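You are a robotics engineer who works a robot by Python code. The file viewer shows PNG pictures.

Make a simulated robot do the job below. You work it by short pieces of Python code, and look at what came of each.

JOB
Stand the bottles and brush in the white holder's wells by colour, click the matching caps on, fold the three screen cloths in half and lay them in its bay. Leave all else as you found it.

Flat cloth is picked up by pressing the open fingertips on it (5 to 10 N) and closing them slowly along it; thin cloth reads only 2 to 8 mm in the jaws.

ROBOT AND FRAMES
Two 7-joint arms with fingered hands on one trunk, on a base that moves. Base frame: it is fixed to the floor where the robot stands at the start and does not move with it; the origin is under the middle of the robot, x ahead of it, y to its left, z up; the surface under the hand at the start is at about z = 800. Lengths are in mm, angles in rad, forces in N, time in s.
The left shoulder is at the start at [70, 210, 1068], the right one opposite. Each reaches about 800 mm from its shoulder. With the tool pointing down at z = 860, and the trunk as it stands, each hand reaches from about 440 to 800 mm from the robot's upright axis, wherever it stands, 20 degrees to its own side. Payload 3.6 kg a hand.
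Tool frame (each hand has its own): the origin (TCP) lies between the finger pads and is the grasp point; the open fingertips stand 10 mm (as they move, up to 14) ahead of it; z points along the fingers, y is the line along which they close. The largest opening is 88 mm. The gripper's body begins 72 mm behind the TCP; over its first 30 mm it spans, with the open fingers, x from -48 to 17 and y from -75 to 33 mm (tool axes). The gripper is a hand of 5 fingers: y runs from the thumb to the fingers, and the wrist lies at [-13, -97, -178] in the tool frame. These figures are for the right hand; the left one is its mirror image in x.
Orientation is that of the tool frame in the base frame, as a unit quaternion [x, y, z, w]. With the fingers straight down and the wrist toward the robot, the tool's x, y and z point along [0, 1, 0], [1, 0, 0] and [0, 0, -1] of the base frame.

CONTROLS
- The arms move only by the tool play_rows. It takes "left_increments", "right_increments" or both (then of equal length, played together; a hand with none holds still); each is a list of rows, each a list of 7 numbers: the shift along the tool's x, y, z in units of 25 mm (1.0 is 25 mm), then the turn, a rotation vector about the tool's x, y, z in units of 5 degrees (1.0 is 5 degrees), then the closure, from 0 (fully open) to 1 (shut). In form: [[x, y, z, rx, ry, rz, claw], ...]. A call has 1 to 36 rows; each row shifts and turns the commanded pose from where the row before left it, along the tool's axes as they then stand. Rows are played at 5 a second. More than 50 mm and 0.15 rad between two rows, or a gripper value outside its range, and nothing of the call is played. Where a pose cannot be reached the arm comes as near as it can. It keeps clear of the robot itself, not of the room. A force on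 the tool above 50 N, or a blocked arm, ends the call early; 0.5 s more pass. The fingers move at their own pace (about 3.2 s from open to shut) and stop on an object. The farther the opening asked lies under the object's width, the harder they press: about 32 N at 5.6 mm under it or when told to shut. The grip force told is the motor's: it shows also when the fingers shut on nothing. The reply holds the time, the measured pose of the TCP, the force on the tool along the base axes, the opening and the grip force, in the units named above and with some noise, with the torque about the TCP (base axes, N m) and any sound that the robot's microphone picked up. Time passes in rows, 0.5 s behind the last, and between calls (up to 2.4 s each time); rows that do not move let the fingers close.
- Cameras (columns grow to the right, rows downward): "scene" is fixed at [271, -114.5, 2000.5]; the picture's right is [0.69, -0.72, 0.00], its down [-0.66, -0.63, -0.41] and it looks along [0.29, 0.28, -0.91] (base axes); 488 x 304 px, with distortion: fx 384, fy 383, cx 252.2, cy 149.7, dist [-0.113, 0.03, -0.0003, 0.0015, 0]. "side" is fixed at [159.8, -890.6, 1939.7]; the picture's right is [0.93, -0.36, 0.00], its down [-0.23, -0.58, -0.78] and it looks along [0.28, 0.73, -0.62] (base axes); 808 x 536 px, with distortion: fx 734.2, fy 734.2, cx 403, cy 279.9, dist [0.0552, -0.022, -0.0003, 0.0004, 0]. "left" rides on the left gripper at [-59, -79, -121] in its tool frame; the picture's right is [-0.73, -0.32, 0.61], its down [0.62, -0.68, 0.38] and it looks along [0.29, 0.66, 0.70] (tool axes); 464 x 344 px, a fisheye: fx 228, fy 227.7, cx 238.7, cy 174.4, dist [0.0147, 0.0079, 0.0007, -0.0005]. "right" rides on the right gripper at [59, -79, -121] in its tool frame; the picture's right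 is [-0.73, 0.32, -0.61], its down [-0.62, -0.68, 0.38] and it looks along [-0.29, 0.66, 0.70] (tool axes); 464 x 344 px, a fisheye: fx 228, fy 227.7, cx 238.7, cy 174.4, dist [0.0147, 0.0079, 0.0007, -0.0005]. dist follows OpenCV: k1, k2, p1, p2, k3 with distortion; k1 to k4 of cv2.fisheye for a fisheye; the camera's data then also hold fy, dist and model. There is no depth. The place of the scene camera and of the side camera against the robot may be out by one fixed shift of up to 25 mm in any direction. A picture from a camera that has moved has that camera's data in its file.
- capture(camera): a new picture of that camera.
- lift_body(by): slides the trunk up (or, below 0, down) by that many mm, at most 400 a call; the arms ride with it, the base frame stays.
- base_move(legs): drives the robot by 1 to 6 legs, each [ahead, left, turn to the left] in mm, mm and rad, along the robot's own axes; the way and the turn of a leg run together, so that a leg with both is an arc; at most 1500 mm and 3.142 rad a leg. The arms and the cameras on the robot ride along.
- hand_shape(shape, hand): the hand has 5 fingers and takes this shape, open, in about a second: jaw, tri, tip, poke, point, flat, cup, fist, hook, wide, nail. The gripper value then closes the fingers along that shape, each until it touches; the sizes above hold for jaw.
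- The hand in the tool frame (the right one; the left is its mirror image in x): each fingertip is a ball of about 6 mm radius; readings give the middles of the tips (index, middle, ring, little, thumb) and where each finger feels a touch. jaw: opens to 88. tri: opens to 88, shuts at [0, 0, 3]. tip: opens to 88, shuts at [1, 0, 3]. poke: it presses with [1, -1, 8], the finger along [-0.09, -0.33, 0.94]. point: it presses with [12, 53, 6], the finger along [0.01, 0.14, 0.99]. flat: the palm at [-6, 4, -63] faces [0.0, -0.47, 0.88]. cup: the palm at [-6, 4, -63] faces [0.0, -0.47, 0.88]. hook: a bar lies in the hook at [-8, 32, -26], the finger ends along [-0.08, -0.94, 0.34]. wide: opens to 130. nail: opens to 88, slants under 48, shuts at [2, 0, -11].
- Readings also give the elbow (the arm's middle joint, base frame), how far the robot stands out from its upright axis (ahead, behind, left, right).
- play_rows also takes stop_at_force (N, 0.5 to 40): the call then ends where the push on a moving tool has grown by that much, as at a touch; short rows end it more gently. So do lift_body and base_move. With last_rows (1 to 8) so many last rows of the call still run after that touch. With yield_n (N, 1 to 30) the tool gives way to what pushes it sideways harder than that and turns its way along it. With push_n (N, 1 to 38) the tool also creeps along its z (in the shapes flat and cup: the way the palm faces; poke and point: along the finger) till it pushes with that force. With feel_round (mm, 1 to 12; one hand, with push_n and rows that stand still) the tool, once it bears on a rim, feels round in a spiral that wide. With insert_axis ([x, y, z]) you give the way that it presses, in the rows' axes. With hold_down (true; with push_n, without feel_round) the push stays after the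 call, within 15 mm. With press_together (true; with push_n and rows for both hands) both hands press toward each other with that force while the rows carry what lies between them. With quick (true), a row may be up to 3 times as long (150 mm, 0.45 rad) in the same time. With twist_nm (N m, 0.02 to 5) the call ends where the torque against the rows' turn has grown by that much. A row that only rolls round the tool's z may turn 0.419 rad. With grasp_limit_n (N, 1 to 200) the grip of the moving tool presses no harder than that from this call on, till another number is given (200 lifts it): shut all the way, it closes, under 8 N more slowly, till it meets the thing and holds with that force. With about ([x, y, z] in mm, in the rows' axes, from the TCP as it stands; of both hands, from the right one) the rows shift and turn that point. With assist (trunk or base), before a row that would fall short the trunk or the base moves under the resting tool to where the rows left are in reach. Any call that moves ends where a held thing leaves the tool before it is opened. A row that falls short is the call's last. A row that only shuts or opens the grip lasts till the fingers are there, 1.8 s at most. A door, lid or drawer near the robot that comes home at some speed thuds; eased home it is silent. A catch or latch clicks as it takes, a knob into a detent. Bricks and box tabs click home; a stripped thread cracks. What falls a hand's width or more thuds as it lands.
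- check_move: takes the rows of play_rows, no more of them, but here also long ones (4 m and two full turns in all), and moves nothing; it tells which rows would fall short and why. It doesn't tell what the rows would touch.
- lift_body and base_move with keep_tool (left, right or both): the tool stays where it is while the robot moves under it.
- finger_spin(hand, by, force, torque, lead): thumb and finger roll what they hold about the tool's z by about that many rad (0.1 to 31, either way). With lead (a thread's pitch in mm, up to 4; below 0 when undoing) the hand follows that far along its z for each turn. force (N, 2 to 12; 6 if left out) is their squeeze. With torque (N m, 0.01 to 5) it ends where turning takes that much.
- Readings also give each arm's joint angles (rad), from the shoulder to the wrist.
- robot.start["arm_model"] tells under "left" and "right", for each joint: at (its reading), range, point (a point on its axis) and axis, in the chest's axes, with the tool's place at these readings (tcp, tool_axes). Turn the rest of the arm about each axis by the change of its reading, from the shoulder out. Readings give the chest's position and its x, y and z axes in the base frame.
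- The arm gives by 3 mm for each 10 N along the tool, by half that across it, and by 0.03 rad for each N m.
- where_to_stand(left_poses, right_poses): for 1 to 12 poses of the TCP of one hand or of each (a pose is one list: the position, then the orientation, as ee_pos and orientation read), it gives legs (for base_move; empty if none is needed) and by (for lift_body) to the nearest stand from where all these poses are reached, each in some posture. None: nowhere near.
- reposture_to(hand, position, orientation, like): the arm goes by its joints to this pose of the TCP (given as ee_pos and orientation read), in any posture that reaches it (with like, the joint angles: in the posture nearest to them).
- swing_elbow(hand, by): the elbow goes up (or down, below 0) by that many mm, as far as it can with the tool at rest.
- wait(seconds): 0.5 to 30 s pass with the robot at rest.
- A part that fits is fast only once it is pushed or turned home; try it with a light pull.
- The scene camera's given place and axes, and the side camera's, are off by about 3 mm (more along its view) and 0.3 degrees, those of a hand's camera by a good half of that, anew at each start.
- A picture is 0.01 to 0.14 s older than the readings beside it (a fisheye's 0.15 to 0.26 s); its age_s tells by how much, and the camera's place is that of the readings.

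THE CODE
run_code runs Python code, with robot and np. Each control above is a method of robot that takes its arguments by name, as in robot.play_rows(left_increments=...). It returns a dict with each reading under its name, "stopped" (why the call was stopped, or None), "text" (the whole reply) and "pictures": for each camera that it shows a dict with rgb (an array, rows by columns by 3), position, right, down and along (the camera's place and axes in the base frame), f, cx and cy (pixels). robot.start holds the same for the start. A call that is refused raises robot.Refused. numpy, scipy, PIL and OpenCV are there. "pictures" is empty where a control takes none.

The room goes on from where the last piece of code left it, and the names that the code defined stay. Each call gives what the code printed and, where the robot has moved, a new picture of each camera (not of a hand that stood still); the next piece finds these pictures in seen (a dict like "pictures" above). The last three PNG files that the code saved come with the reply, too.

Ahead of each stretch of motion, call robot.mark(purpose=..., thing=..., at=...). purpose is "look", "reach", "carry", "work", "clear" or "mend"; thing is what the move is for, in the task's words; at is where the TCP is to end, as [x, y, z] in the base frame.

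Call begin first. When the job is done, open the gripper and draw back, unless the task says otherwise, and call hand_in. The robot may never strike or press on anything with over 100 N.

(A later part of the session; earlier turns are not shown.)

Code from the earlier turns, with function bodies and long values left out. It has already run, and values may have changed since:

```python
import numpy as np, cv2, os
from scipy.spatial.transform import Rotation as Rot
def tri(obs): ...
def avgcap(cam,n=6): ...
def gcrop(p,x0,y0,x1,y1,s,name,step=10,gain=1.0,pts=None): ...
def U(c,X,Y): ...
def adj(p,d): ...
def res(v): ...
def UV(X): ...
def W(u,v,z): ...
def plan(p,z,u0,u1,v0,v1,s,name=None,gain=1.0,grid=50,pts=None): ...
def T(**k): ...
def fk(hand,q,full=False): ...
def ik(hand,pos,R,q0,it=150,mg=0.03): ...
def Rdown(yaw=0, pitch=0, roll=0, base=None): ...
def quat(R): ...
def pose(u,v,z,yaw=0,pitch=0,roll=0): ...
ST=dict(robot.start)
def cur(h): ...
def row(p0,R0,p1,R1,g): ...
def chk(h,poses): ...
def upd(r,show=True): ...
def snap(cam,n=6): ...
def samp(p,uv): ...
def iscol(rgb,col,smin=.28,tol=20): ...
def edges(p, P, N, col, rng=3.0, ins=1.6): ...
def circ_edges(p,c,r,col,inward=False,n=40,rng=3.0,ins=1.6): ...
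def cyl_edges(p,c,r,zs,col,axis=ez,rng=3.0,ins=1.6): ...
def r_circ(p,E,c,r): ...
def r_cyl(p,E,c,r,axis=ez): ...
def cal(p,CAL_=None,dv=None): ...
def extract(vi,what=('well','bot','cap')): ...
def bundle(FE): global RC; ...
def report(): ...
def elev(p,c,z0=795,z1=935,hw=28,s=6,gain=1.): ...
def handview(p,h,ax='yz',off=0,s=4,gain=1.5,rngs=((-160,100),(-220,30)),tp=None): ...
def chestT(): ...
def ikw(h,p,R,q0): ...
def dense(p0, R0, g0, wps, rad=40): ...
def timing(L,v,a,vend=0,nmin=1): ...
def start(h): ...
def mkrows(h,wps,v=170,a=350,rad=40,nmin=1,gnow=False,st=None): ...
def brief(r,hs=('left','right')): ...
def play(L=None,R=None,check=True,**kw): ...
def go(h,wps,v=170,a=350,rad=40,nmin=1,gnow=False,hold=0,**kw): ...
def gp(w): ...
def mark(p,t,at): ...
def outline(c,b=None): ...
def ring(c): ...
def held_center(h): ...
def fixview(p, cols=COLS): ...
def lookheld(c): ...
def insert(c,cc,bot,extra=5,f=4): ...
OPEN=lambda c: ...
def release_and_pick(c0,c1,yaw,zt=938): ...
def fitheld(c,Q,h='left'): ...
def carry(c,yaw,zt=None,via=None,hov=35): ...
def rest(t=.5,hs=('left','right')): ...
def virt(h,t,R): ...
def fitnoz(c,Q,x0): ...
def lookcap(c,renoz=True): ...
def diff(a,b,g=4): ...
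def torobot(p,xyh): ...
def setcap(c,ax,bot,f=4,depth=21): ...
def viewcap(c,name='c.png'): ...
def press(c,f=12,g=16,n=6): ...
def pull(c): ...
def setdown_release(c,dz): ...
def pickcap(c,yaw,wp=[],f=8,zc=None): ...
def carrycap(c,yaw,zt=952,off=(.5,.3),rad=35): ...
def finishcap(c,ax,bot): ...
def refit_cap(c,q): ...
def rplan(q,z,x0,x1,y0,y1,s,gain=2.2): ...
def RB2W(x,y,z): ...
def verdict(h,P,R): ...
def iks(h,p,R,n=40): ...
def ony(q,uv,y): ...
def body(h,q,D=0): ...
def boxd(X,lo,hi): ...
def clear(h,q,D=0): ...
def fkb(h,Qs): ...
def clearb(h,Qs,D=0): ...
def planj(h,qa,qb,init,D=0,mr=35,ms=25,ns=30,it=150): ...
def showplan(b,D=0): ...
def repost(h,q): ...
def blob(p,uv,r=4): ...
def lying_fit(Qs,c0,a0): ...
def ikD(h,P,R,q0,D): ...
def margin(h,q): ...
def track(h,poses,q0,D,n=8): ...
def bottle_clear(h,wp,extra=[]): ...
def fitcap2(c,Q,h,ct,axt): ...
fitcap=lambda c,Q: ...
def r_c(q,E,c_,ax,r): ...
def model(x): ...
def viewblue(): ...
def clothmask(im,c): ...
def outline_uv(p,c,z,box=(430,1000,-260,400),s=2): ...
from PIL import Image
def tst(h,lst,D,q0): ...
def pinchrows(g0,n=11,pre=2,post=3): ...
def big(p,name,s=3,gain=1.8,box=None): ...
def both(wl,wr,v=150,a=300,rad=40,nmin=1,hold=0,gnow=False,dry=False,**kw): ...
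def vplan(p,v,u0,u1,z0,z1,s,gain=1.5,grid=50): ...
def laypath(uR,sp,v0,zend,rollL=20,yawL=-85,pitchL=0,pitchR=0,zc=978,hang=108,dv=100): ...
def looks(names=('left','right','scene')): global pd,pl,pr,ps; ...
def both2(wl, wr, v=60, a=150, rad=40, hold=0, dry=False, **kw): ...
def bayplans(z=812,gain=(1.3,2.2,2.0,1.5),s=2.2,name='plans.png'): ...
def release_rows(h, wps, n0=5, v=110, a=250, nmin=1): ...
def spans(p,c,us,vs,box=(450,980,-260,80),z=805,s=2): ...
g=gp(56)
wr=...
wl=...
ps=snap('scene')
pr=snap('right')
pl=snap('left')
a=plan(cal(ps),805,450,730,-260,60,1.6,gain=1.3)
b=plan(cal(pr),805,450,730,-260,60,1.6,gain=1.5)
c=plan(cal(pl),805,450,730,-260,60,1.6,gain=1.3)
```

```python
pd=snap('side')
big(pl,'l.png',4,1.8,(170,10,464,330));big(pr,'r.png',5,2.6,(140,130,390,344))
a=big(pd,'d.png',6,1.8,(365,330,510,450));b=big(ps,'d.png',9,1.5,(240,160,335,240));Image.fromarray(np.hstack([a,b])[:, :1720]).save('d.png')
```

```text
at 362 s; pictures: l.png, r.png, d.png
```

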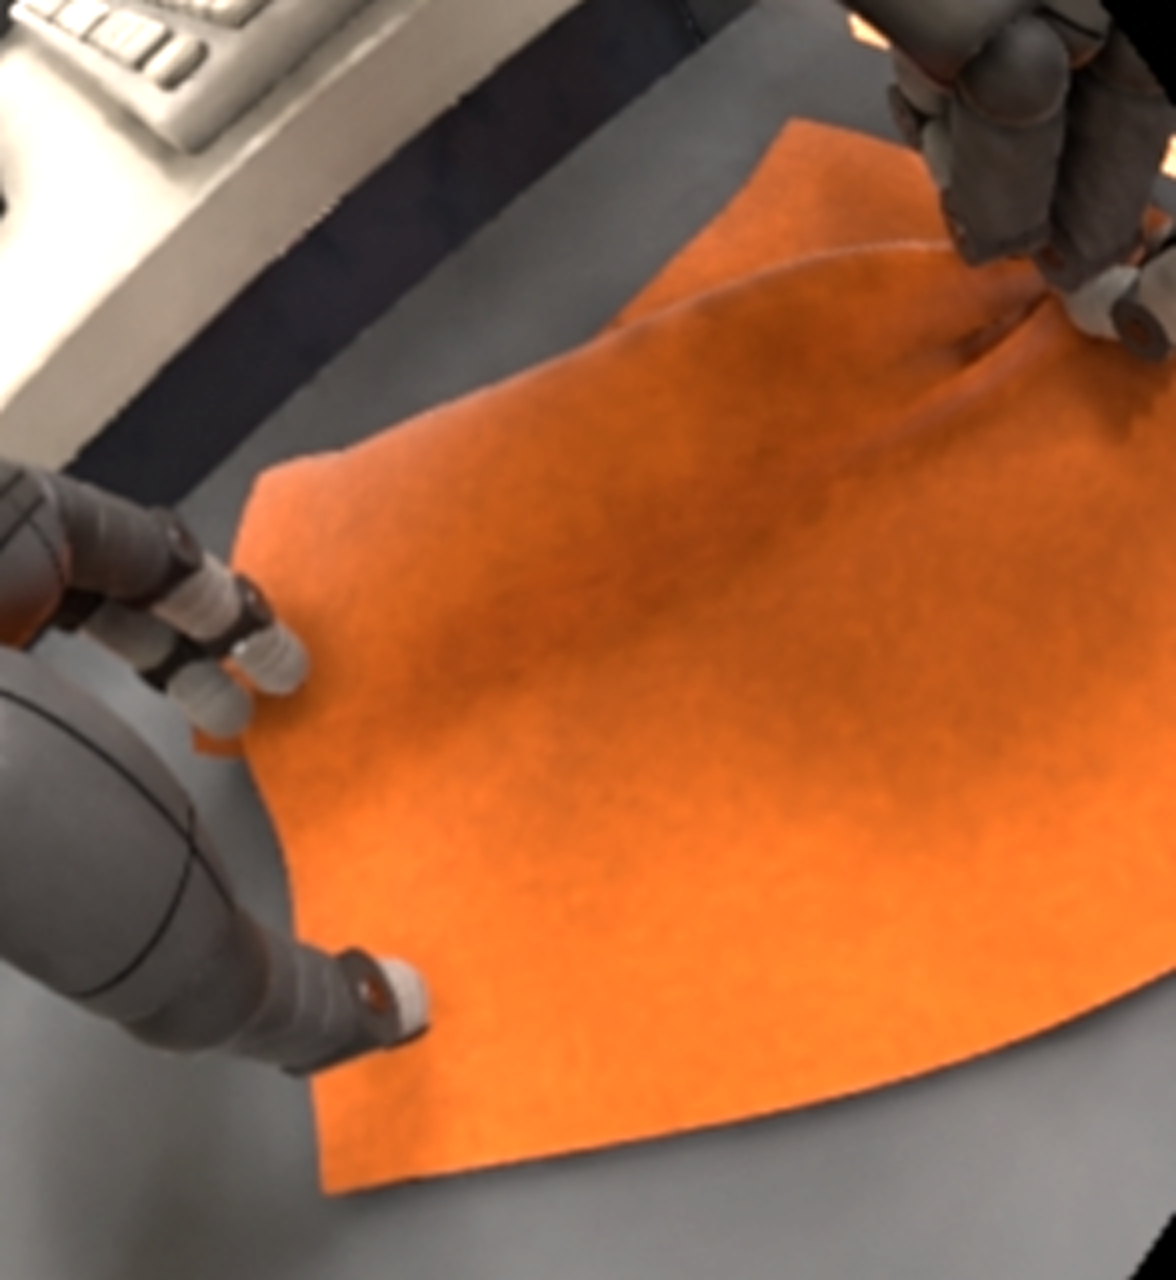

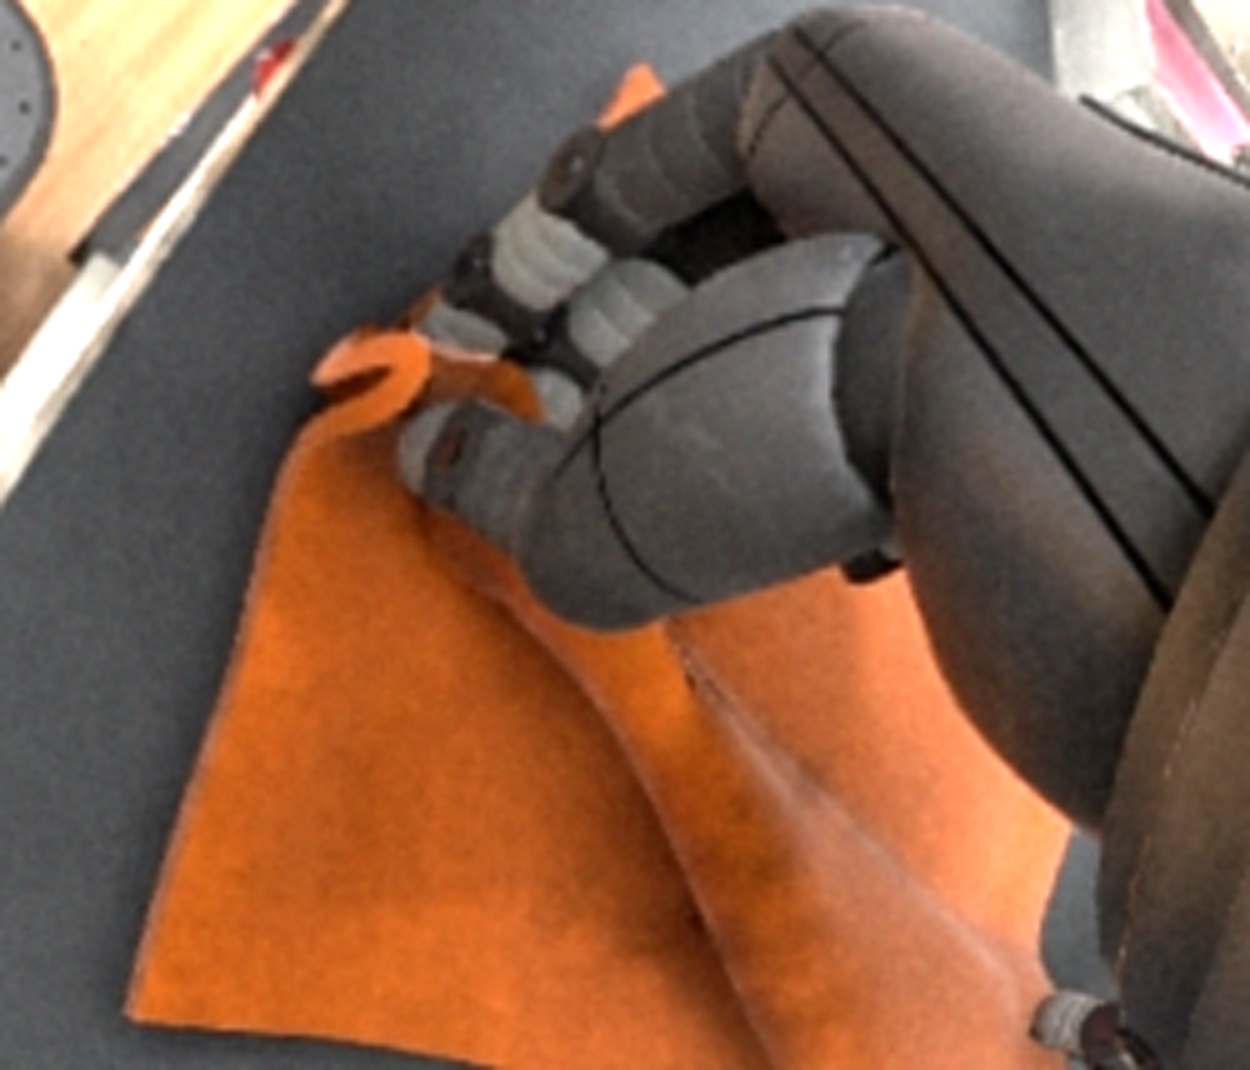

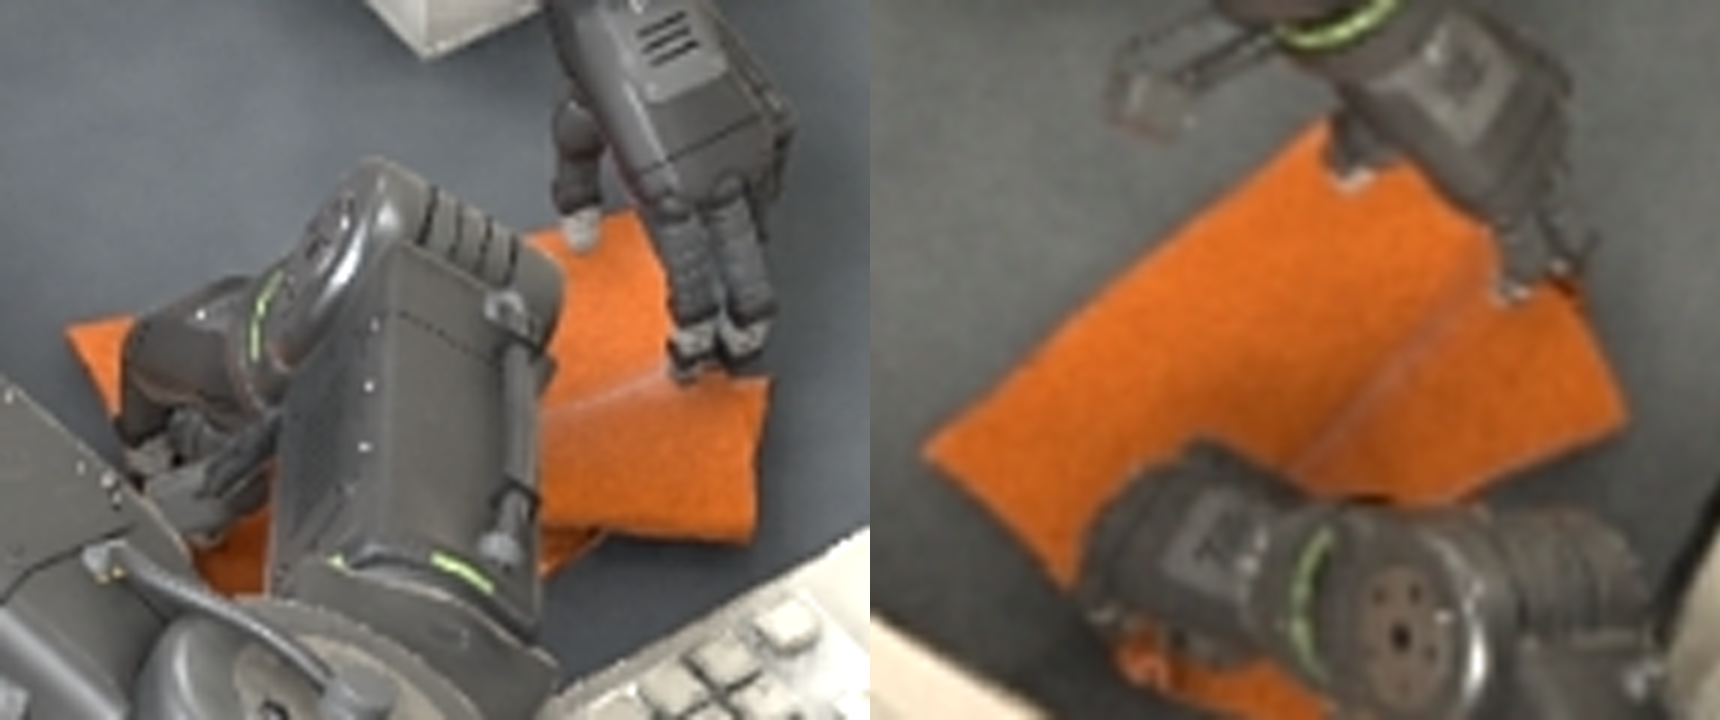

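```python
g=gp(44)
mark('mend','orange screen cloth',W(660,-66,812))
go('left',[(W(660,-66,824),Rdown(-95),g,8),(W(660,-66,817),Rdown(-95),g)],v=70,a=200,nmin=4)
go('left',[(W(660,-66,806),Rdown(-95),g)],v=25,a=150,stop_at_force=3)
p0,R0=cur('left');C=W(508,-86,p0[2]);n=14;rows=[[0]*6+[g]]*2;p,R=p0,R0
for t in (1-np.cos(np.linspace(0,np.pi,n+1)[1:]))/2:
    Q=Rot.from_euler('z',np.radians(36)*t).as_matrix();p1=C+Q@(p0-C);R1=Q@R0;rows.append(row(p,R,p1,R1,g));p,R=p1,R1
mark('mend','orange screen cloth',p)
play(L=rows+[[0]*6+[g]],push_n=3)
def pinkplans():
    global ps,pr,pl
    ps=snap('scene');pr=snap('right');pl=snap('left')
    a=plan(cal(ps),805,440,750,-230,130,1.5,gain=1.3);b=plan(cal(pr),805,440,750,-230,130,1.5,gain=1.8);c=plan(cal(pl),805,440,750,-230,130,1.5,gain=1.3)
    Image.fromarray(np.hstack([a,b,c])).save('plans.png')
pinkplans();big(pl,'l.png',2.5,1.6);
```

```text
left uvz [659.6 -65.6 817.1] yaw -94.8 tilt 0.2 F [ 0.1 -0.   0.5] T [0.01, -0.0, -0.02] gap 42.4 ff 0.1 q [1.22, -0.03, -1.54, 1.18, 1.56, -0.9, -0.56]
   > left joints allow a turn about the tool's z of: [0.698, -1.92]
STOPPED: stopped in row 3 (left hand): the force on the tool changed by as much as was asked; the commanded pose now lies on the row's line, as far along as the tool got
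left uvz [660.3 -64.8 812.5] yaw -94.8 tilt 0.1 F [0.2 0.1 2.5] T [0.0, -0.04, 0.03] gap 43.1 ff 0.0 q [1.21, -0.03, -1.54, 1.18, 1.56, -0.89, -0.57]
   > left joints allow a turn about the tool's z of: [0.698, -1.92]
   > stopped in row 3 (left hand): the force on the tool changed by as much as was asked; the commanded pose now lies on the row's line, as far along as the tool got
left uvz [618.4  20.1 811.8] yaw -59.3 tilt 0.3 F [ 1.7 -1.3  2.7] T [-0.13, 0.11, -0.08] gap 45.2 ff 0.0 q [1.15, 0.32, -1.59, 1.84, 0.78, -0.97, 0.62]
   > left joints allow a turn about the tool's z of: [1.92, -1.745]
at 368 s; pictures: scene, left, side, plans.png, l.png
```

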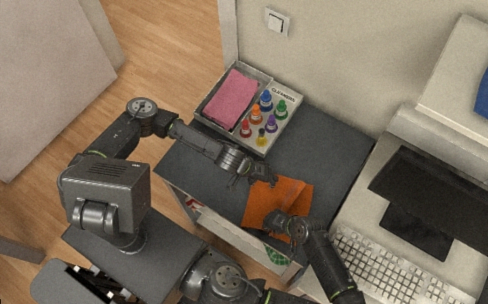

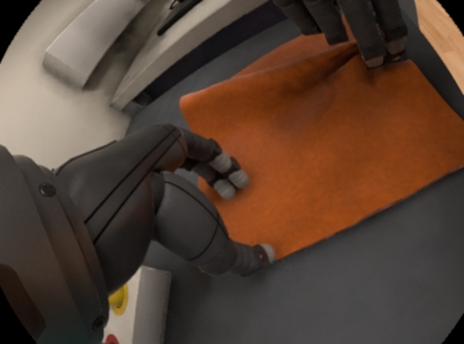

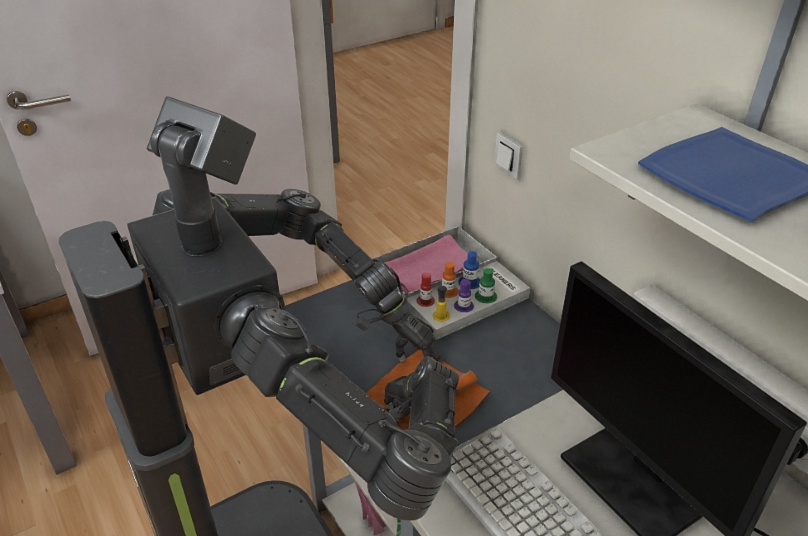

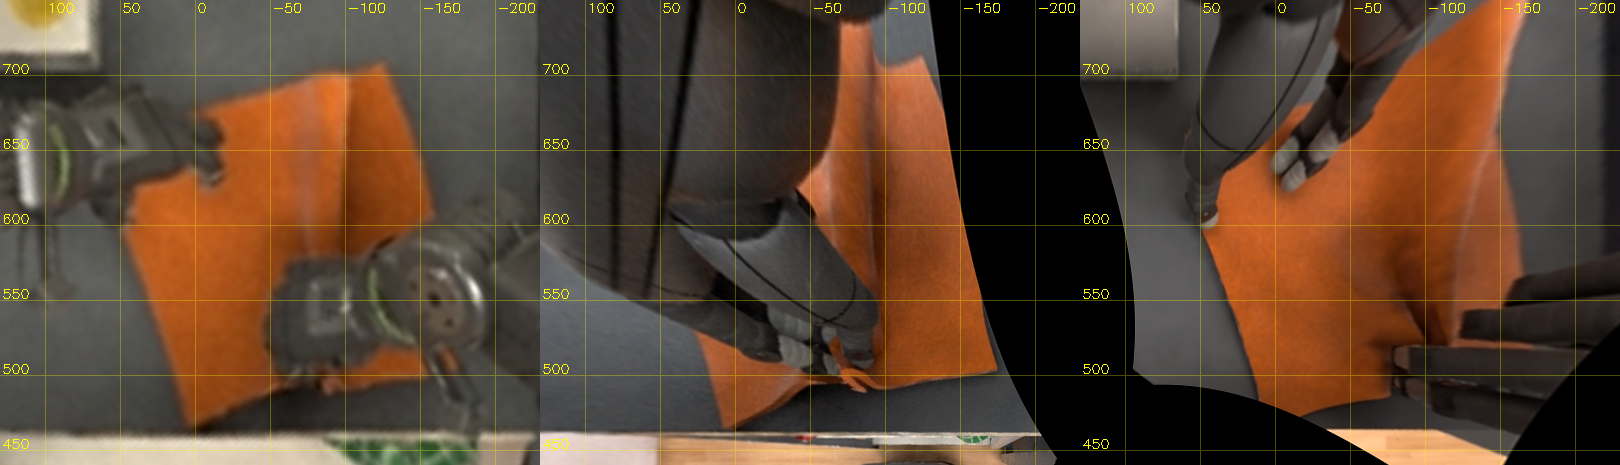

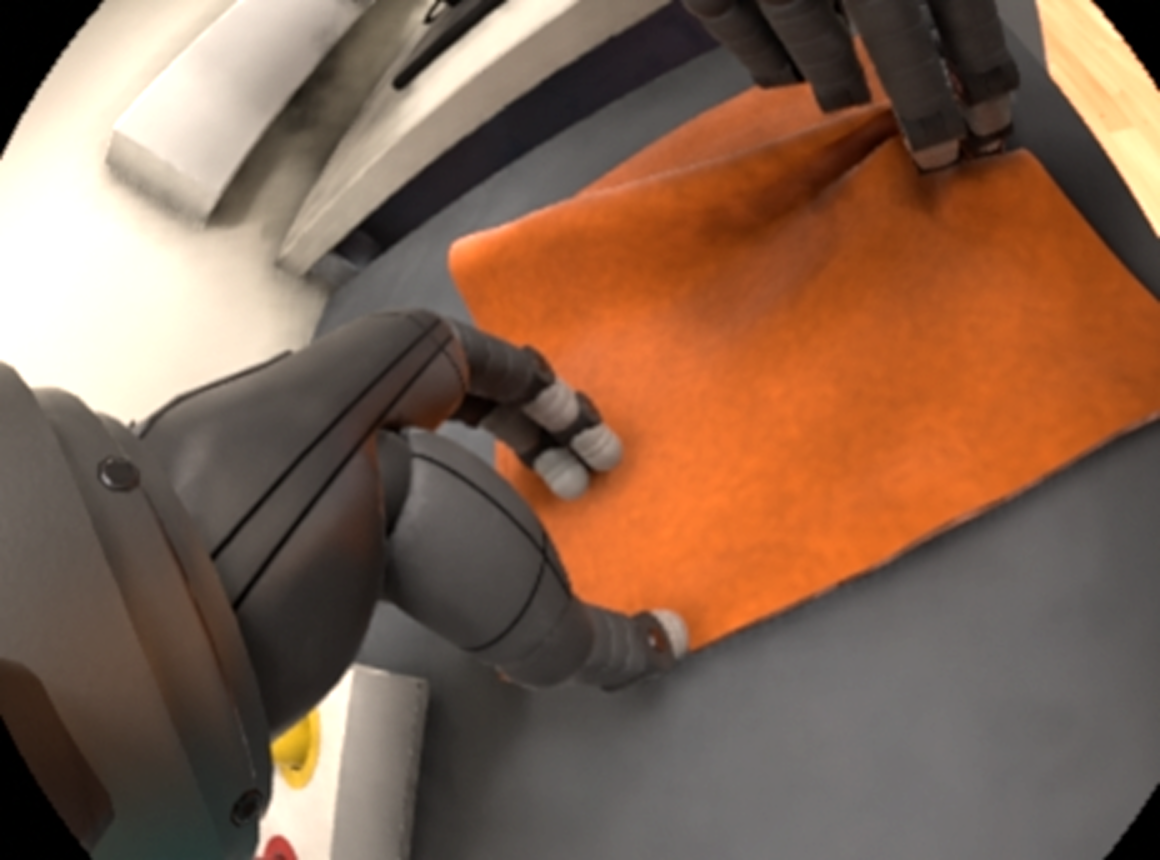

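```python
g=gp(44)
p0,R0=cur('left');C=W(508,-86,p0[2]);n=9;rows=[[0]*6+[g]];p,R=p0,R0
for t in (1-np.cos(np.linspace(0,np.pi,n+1)[1:]))/2:
    Q=Rot.from_euler('z',np.radians(17)*t).as_matrix();p1=C+Q@(p0-C);R1=Q@R0;rows.append(row(p,R,p1,R1,g));p,R=p1,R1
mark('mend','orange screen cloth',p)
play(L=rows+[[0]*6+[g]],push_n=3)
pinkplans();big(pl,'l.png',2.5,1.6);big(pr,'r.png',2.5,2.2);
```

```text
left uvz [583.3  46.9 812.2] yaw -42.5 tilt 0.3 F [ 4.  -1.2  3.4] T [-0.09, 0.21, -0.09] gap 44.0 ff 0.1 q [1.03, 0.37, -1.57, 2.06, 0.5, -1.25, 1.0]
   > left joints allow a turn about the tool's z of: [2.793, -0.175]
at 371 s; pictures: scene, left, side, plans.png, l.png, r.png
```

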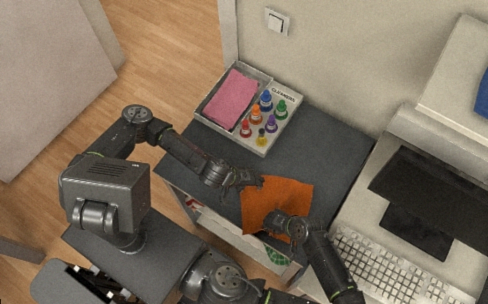

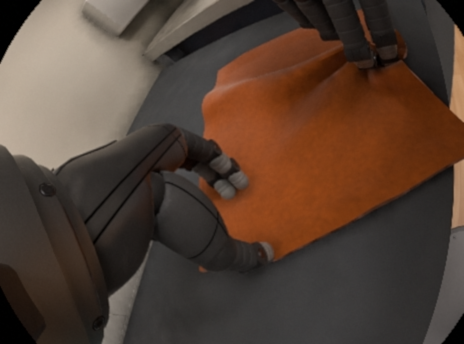

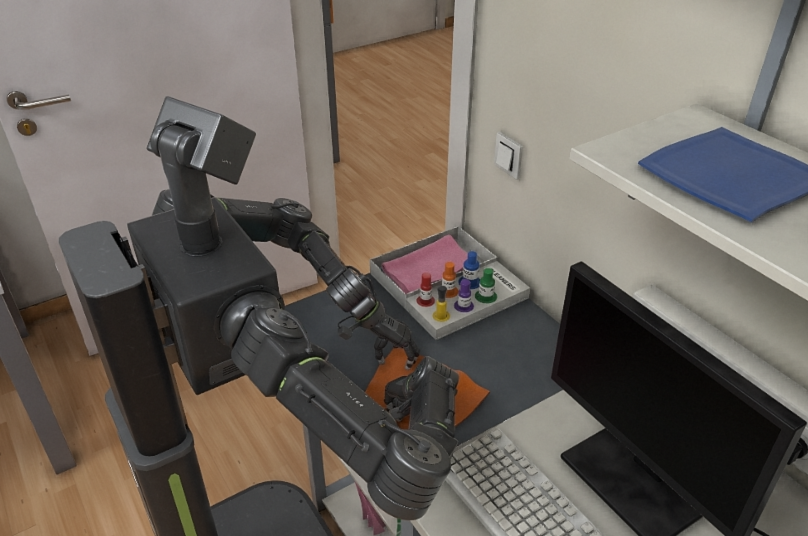

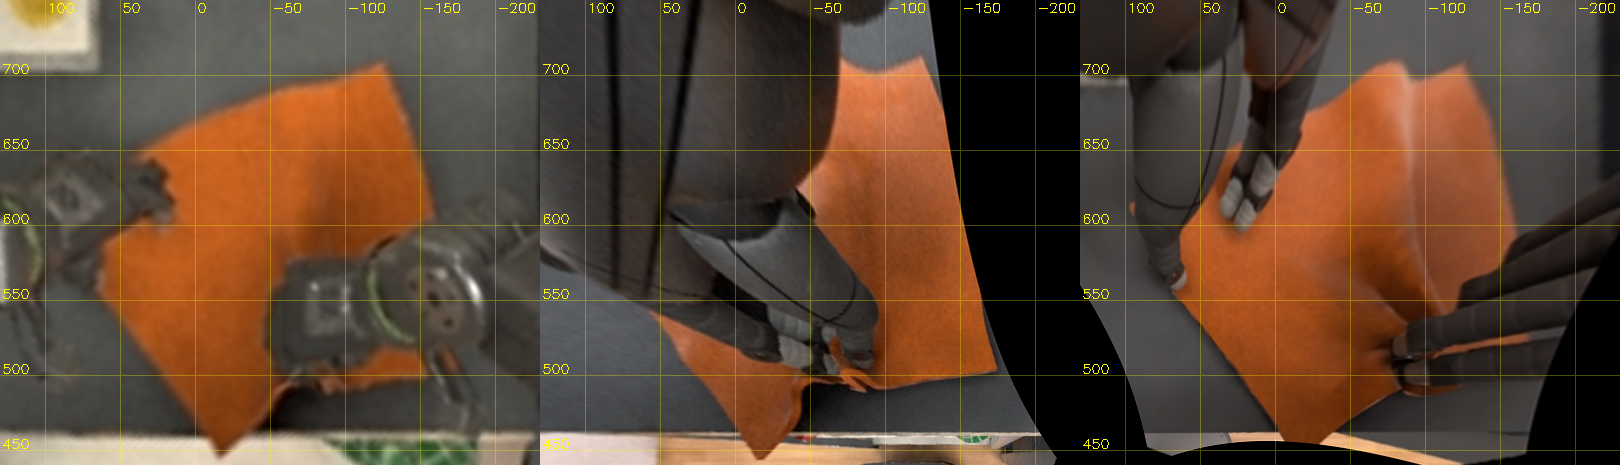

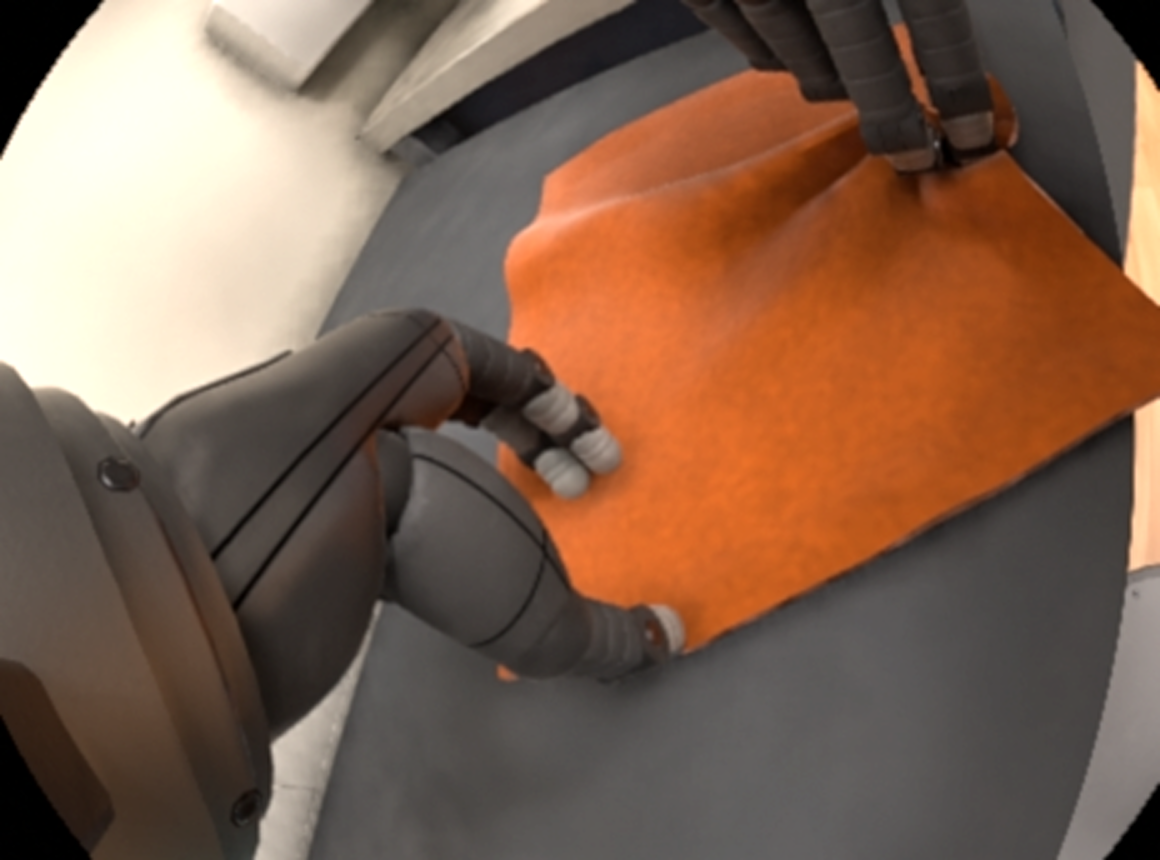

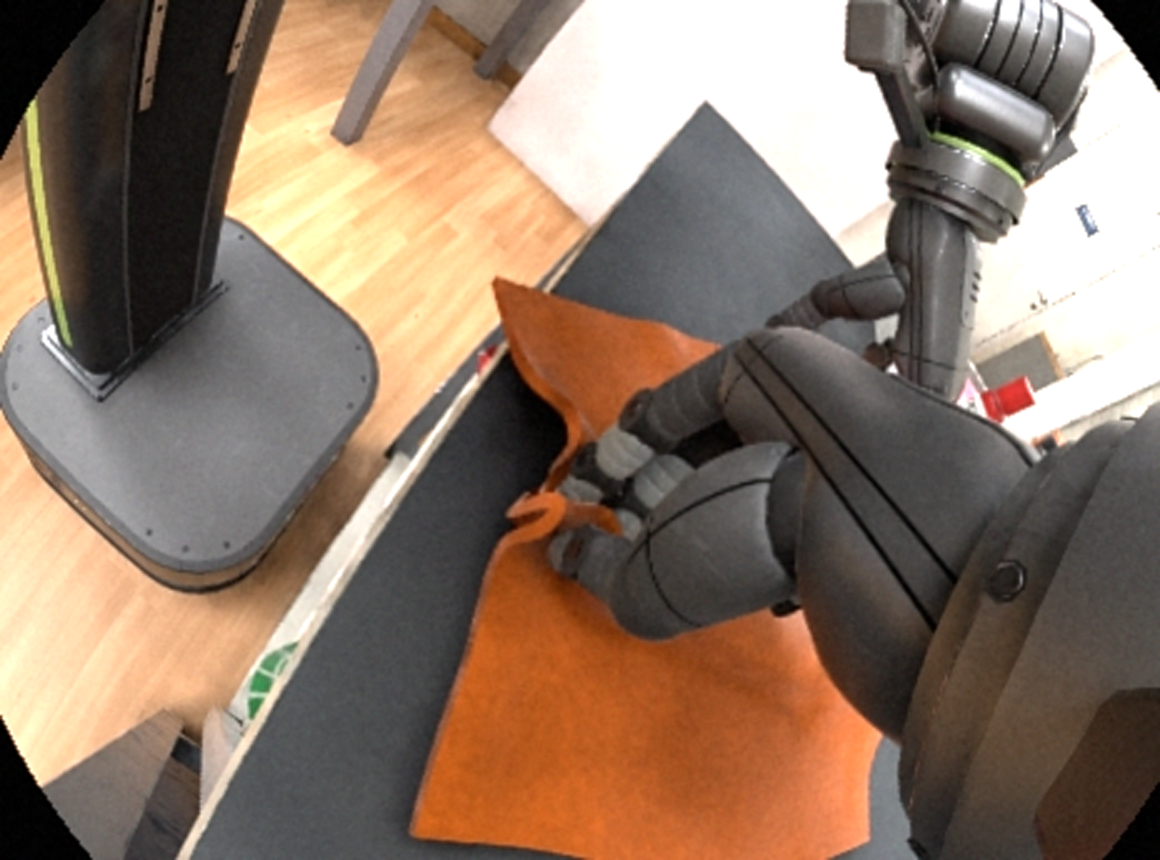

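```python
g=gp(56)
p0,R0=cur('left')
mark('reach','orange screen cloth',W(657,-16,828))
go('left',[(p0+[0,0,26],R0,gp(48),12),(W(657,-16,842),Rdown(-65),g,12),(W(657,-16,830),Rdown(-65),g)],v=110,a=250,hold=2)
pinkplans();big(pl,'l.png',2.5,1.6);
```

```text
left uvz [656.9 -14.6 828.4] yaw -64.6 tilt 0.4 F [-0.3  0.6  0.4] T [-0.02, -0.02, 0.05] gap 56.1 ff 0.1 q [1.24, 0.19, -1.59, 1.6, 1.01, -0.9, 0.39]
   > left_mean force: [-0.03, 0.2, 0.32]
   > right_mean force: [0.14, 0.64, 0.27]
   > left joints allow a turn about the tool's z of: [1.396, -1.745]
at 373 s; pictures: scene, left, side, plans.png, l.png
```

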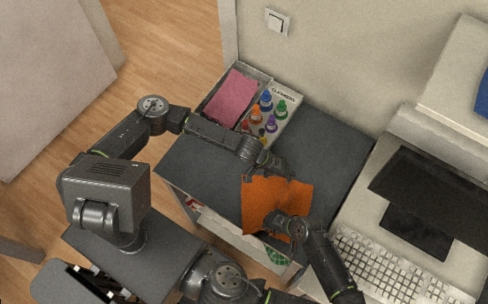

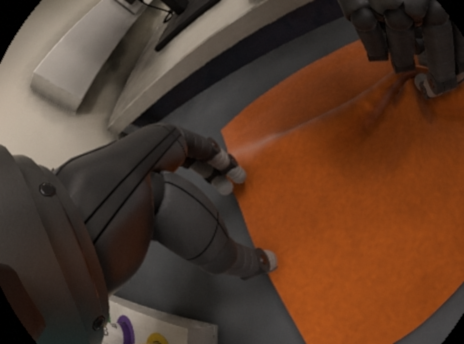

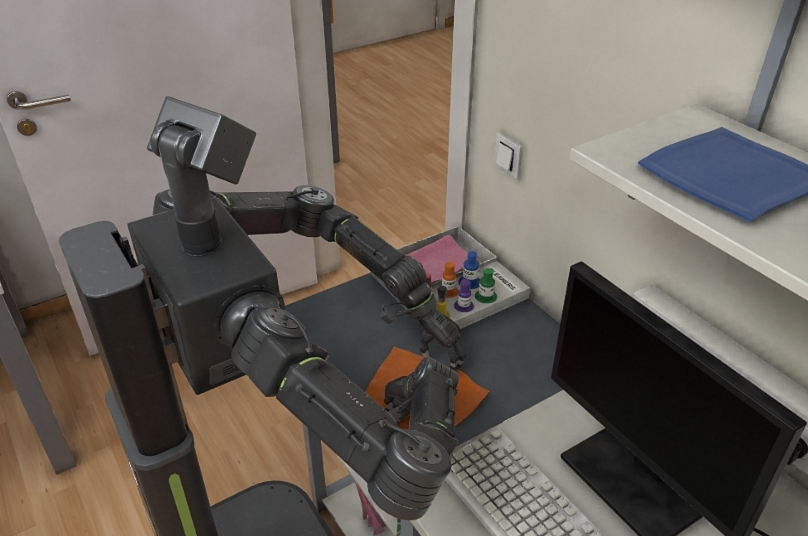

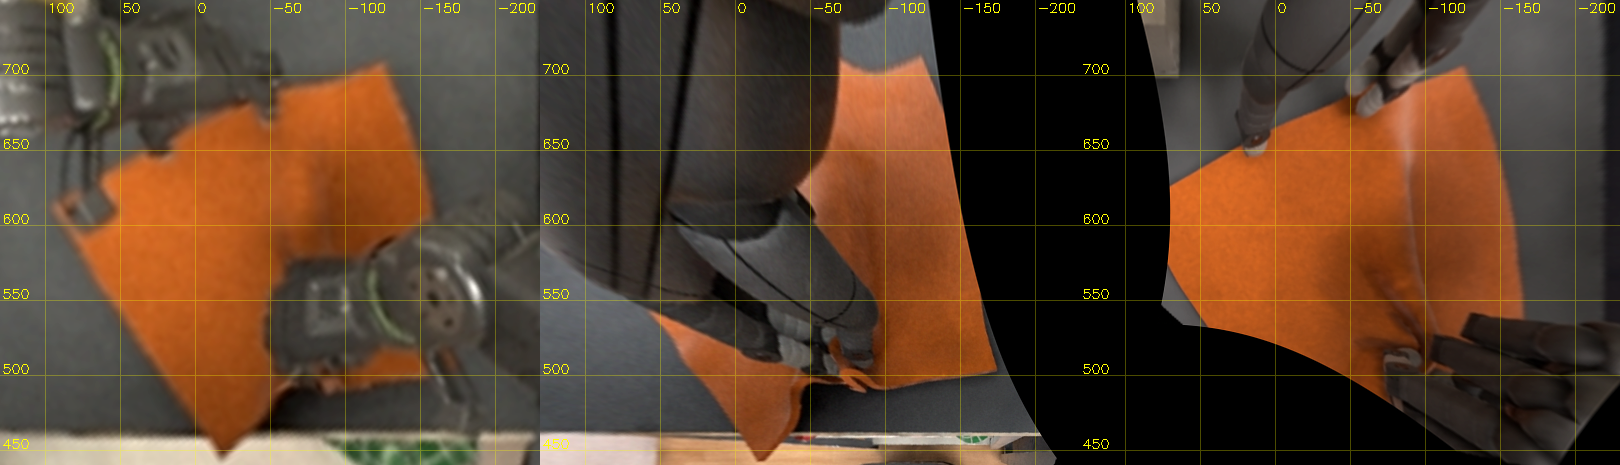

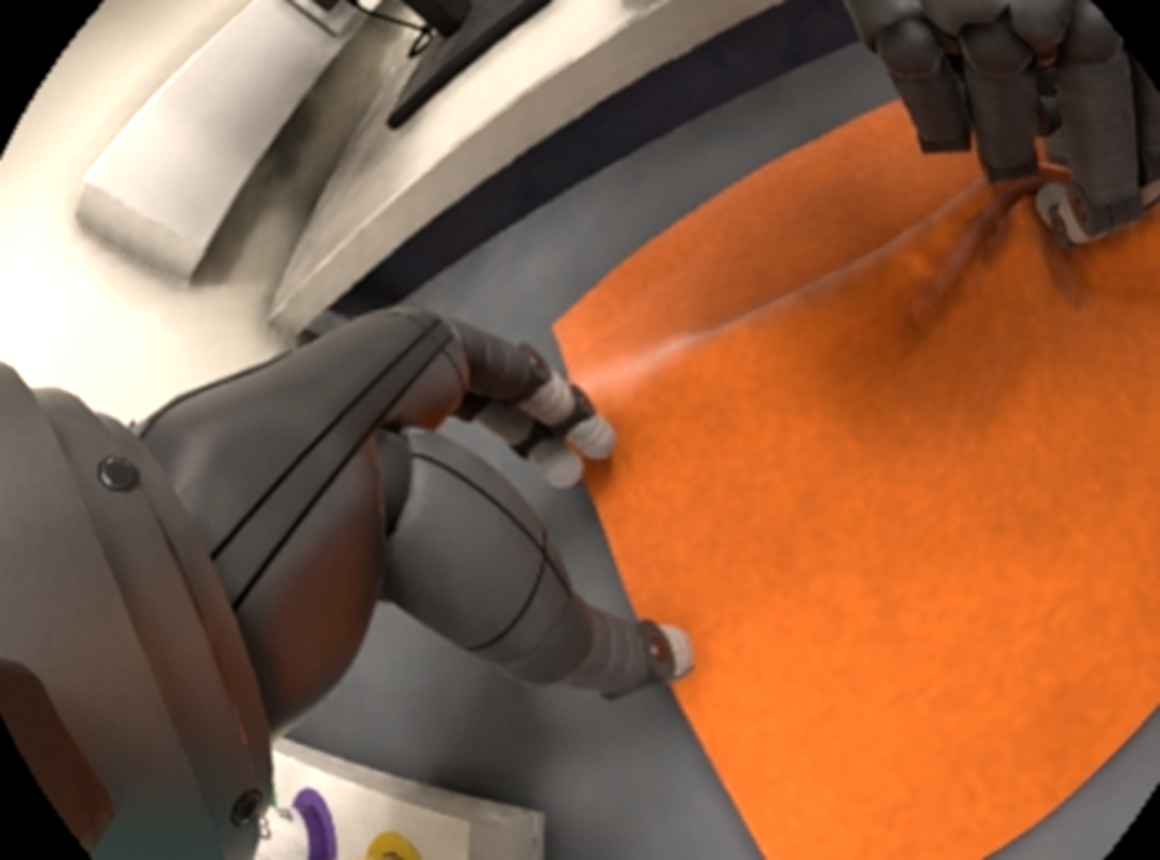

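```python
g=gp(56)
mark('reach','orange screen cloth',W(653.5,-20.5,812))
go('left',[(W(653.5,-20.5,820),Rdown(-65),g,4),(W(653.5,-20.5,806),Rdown(-65),g)],v=40,a=150,stop_at_force=4)
mark('work','orange screen cloth',W(653.5,-20.5,812))
r=play(L=pinchrows(g),push_n=7,check=False)
print(ST['left_fingertips'])
pinkplans();big(pl,'l.png',2.5,1.6);
```

```text
STOPPED: stopped in row 5 (left hand): the force on the tool changed by as much as was asked; the commanded pose now lies on the row's line, as far along as the tool got
left uvz [653.8 -21.  812.3] yaw -65.1 tilt 0.2 F [0.2 0.7 1. ] T [-0.07, -0.02, -0.02] gap 56.0 ff 0.0 q [1.2, 0.17, -1.6, 1.57, 0.97, -0.87, 0.39]
   > left joints allow a turn about the tool's z of: [1.396, -1.571]
   > stopped in row 5 (left hand): the force on the tool changed by as much as was asked; the commanded pose now lies on the row's line, as far along as the tool got
left uvz [653.7 -21.5 811.3] yaw -65.1 tilt 0.4 F [ 2.3 -1.2  8.2] T [-0.23, 0.02, -0.03] gap 5.9 ff 32.4 q [1.2, 0.18, -1.6, 1.57, 0.97, -0.86, 0.38]
   > left_mean force: [1.65, -0.85, 6.57]
   > right_mean force: [-0.09, 0.67, 0.47]
   > left joints allow a turn about the tool's z of: [1.396, -1.571]
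[[-7.9, 11.3, 4.4], [9.1, 6.6, 1.7], [21.2, -3.6, -54.9], [30.5, -5.4, -58.6], [-3.2, -2.3, -0.7]]
at 382 s; pictures: scene, left, side, plans.png, l.png
```

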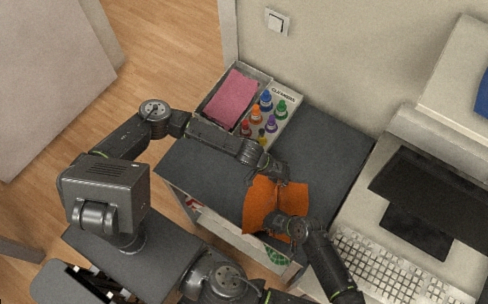

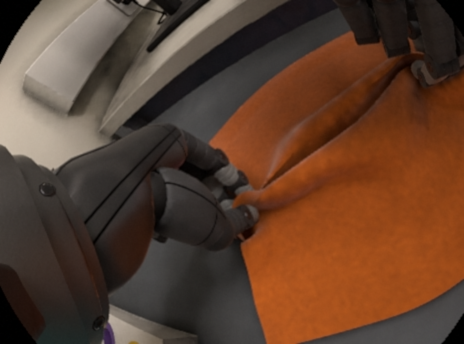

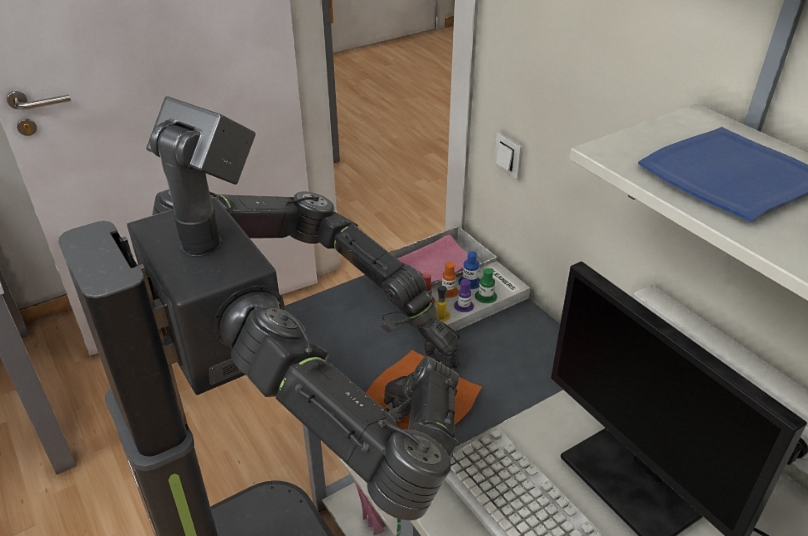

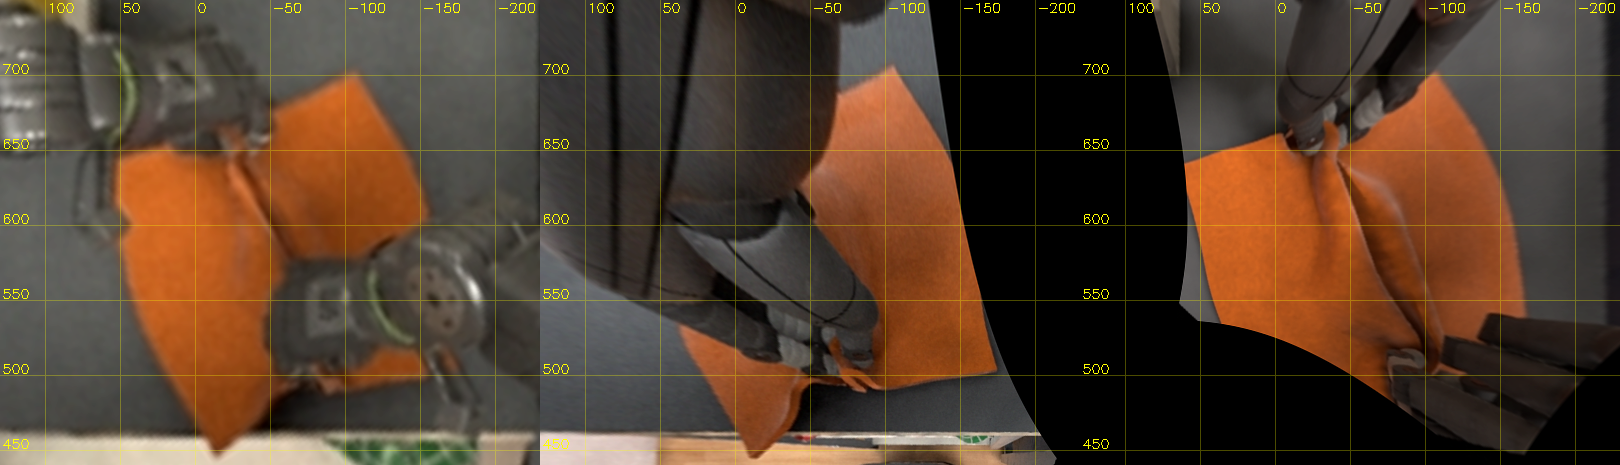

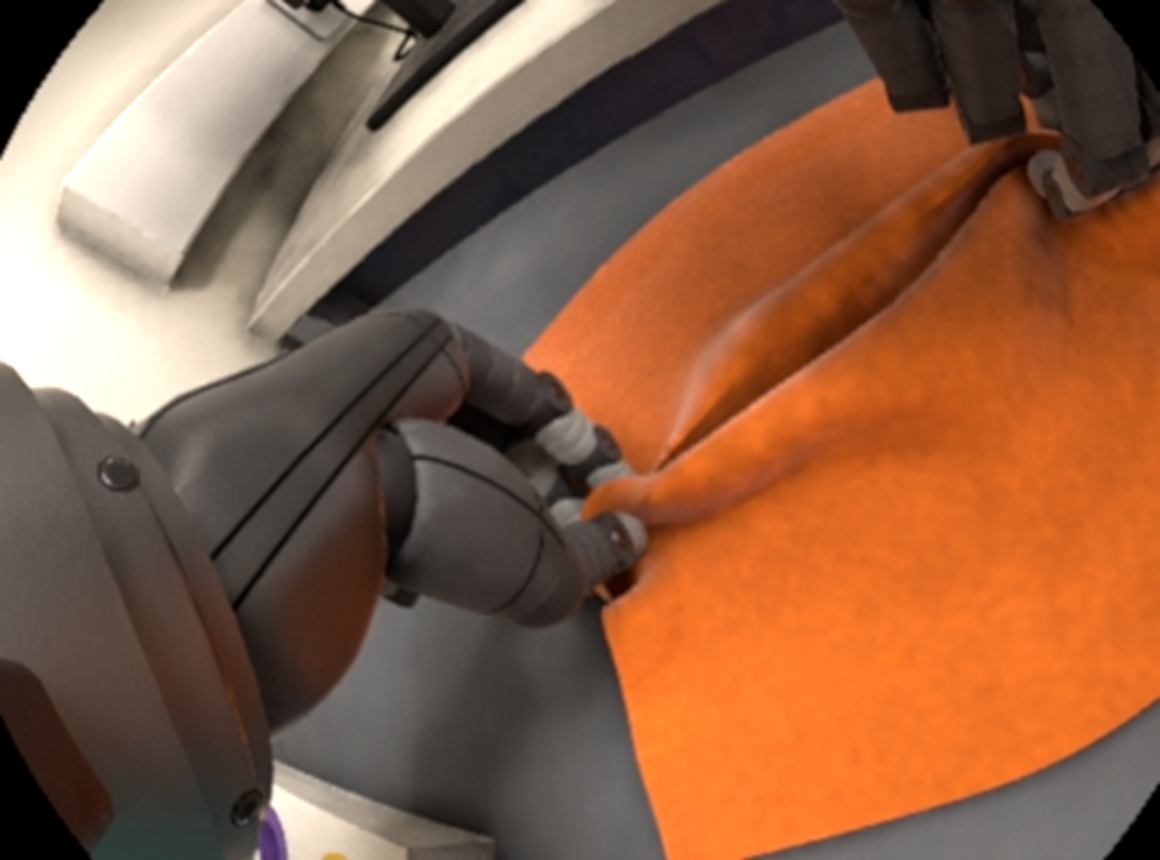

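```python
def pair(u,v,z,sp,th): return W(u+sp*np.cos(np.radians(th)),v+sp*np.sin(np.radians(th)),z)
wr=[(W(508,-82,925),Rdown(96),1),(W(508,-20,992),Rdown(95),1),(W(514,228,992),Rdown(90),1),(W(748,220,992),Rdown(90),1),(W(748,218,960),Rdown(90),1)]
wl=[(pair(508,-82,926,163,21),Rdown(-69),1),(pair(508,-20,993,165,10),Rdown(-80),1),(pair(514,228,993,165,0),Rdown(-90),1),(W(913,214,993),Rdown(-84,6,21),1),(W(913,210,962),Rdown(-84,13,24),1)]
print(bottle_clear('left',wl).min(),bottle_clear('right',wr).min())
mark('carry','orange screen cloth',W(748,218,960))
both2(wl,wr,v=145,a=250,rad=45,hold=2)
looks()
```

```text
56.0 47.0
left uvz [913.3 212.2 958.1] yaw -84.0 tilt 27.0 F [-1.7  0.  -1.8] T [-0.15, 0.01, -0.06] gap 2.0 ff 31.9 q [1.33, 0.39, -1.12, 0.86, 1.82, -0.96, -1.35]
right uvz [748.9 219.1 959.2] yaw 90.0 tilt 0.2 F [2.3 0.3 0.5] T [-0.09, 0.04, 0.05] gap 6.4 ff 31.4 q [1.44, 0.13, -1.33, 1.14, 1.73, -1.18, -0.65]
   > left_mean force: [-1.7, -0.34, -1.97]
   > right_mean force: [1.72, 0.57, 0.23]
   > left joints allow a turn about the tool's z of: [0.349, -0.524]
   > right joints allow a turn about the tool's z of: [2.269, -0.349]
at 388 s; pictures: scene, right, left, side, l.png, r.png, d.png
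```

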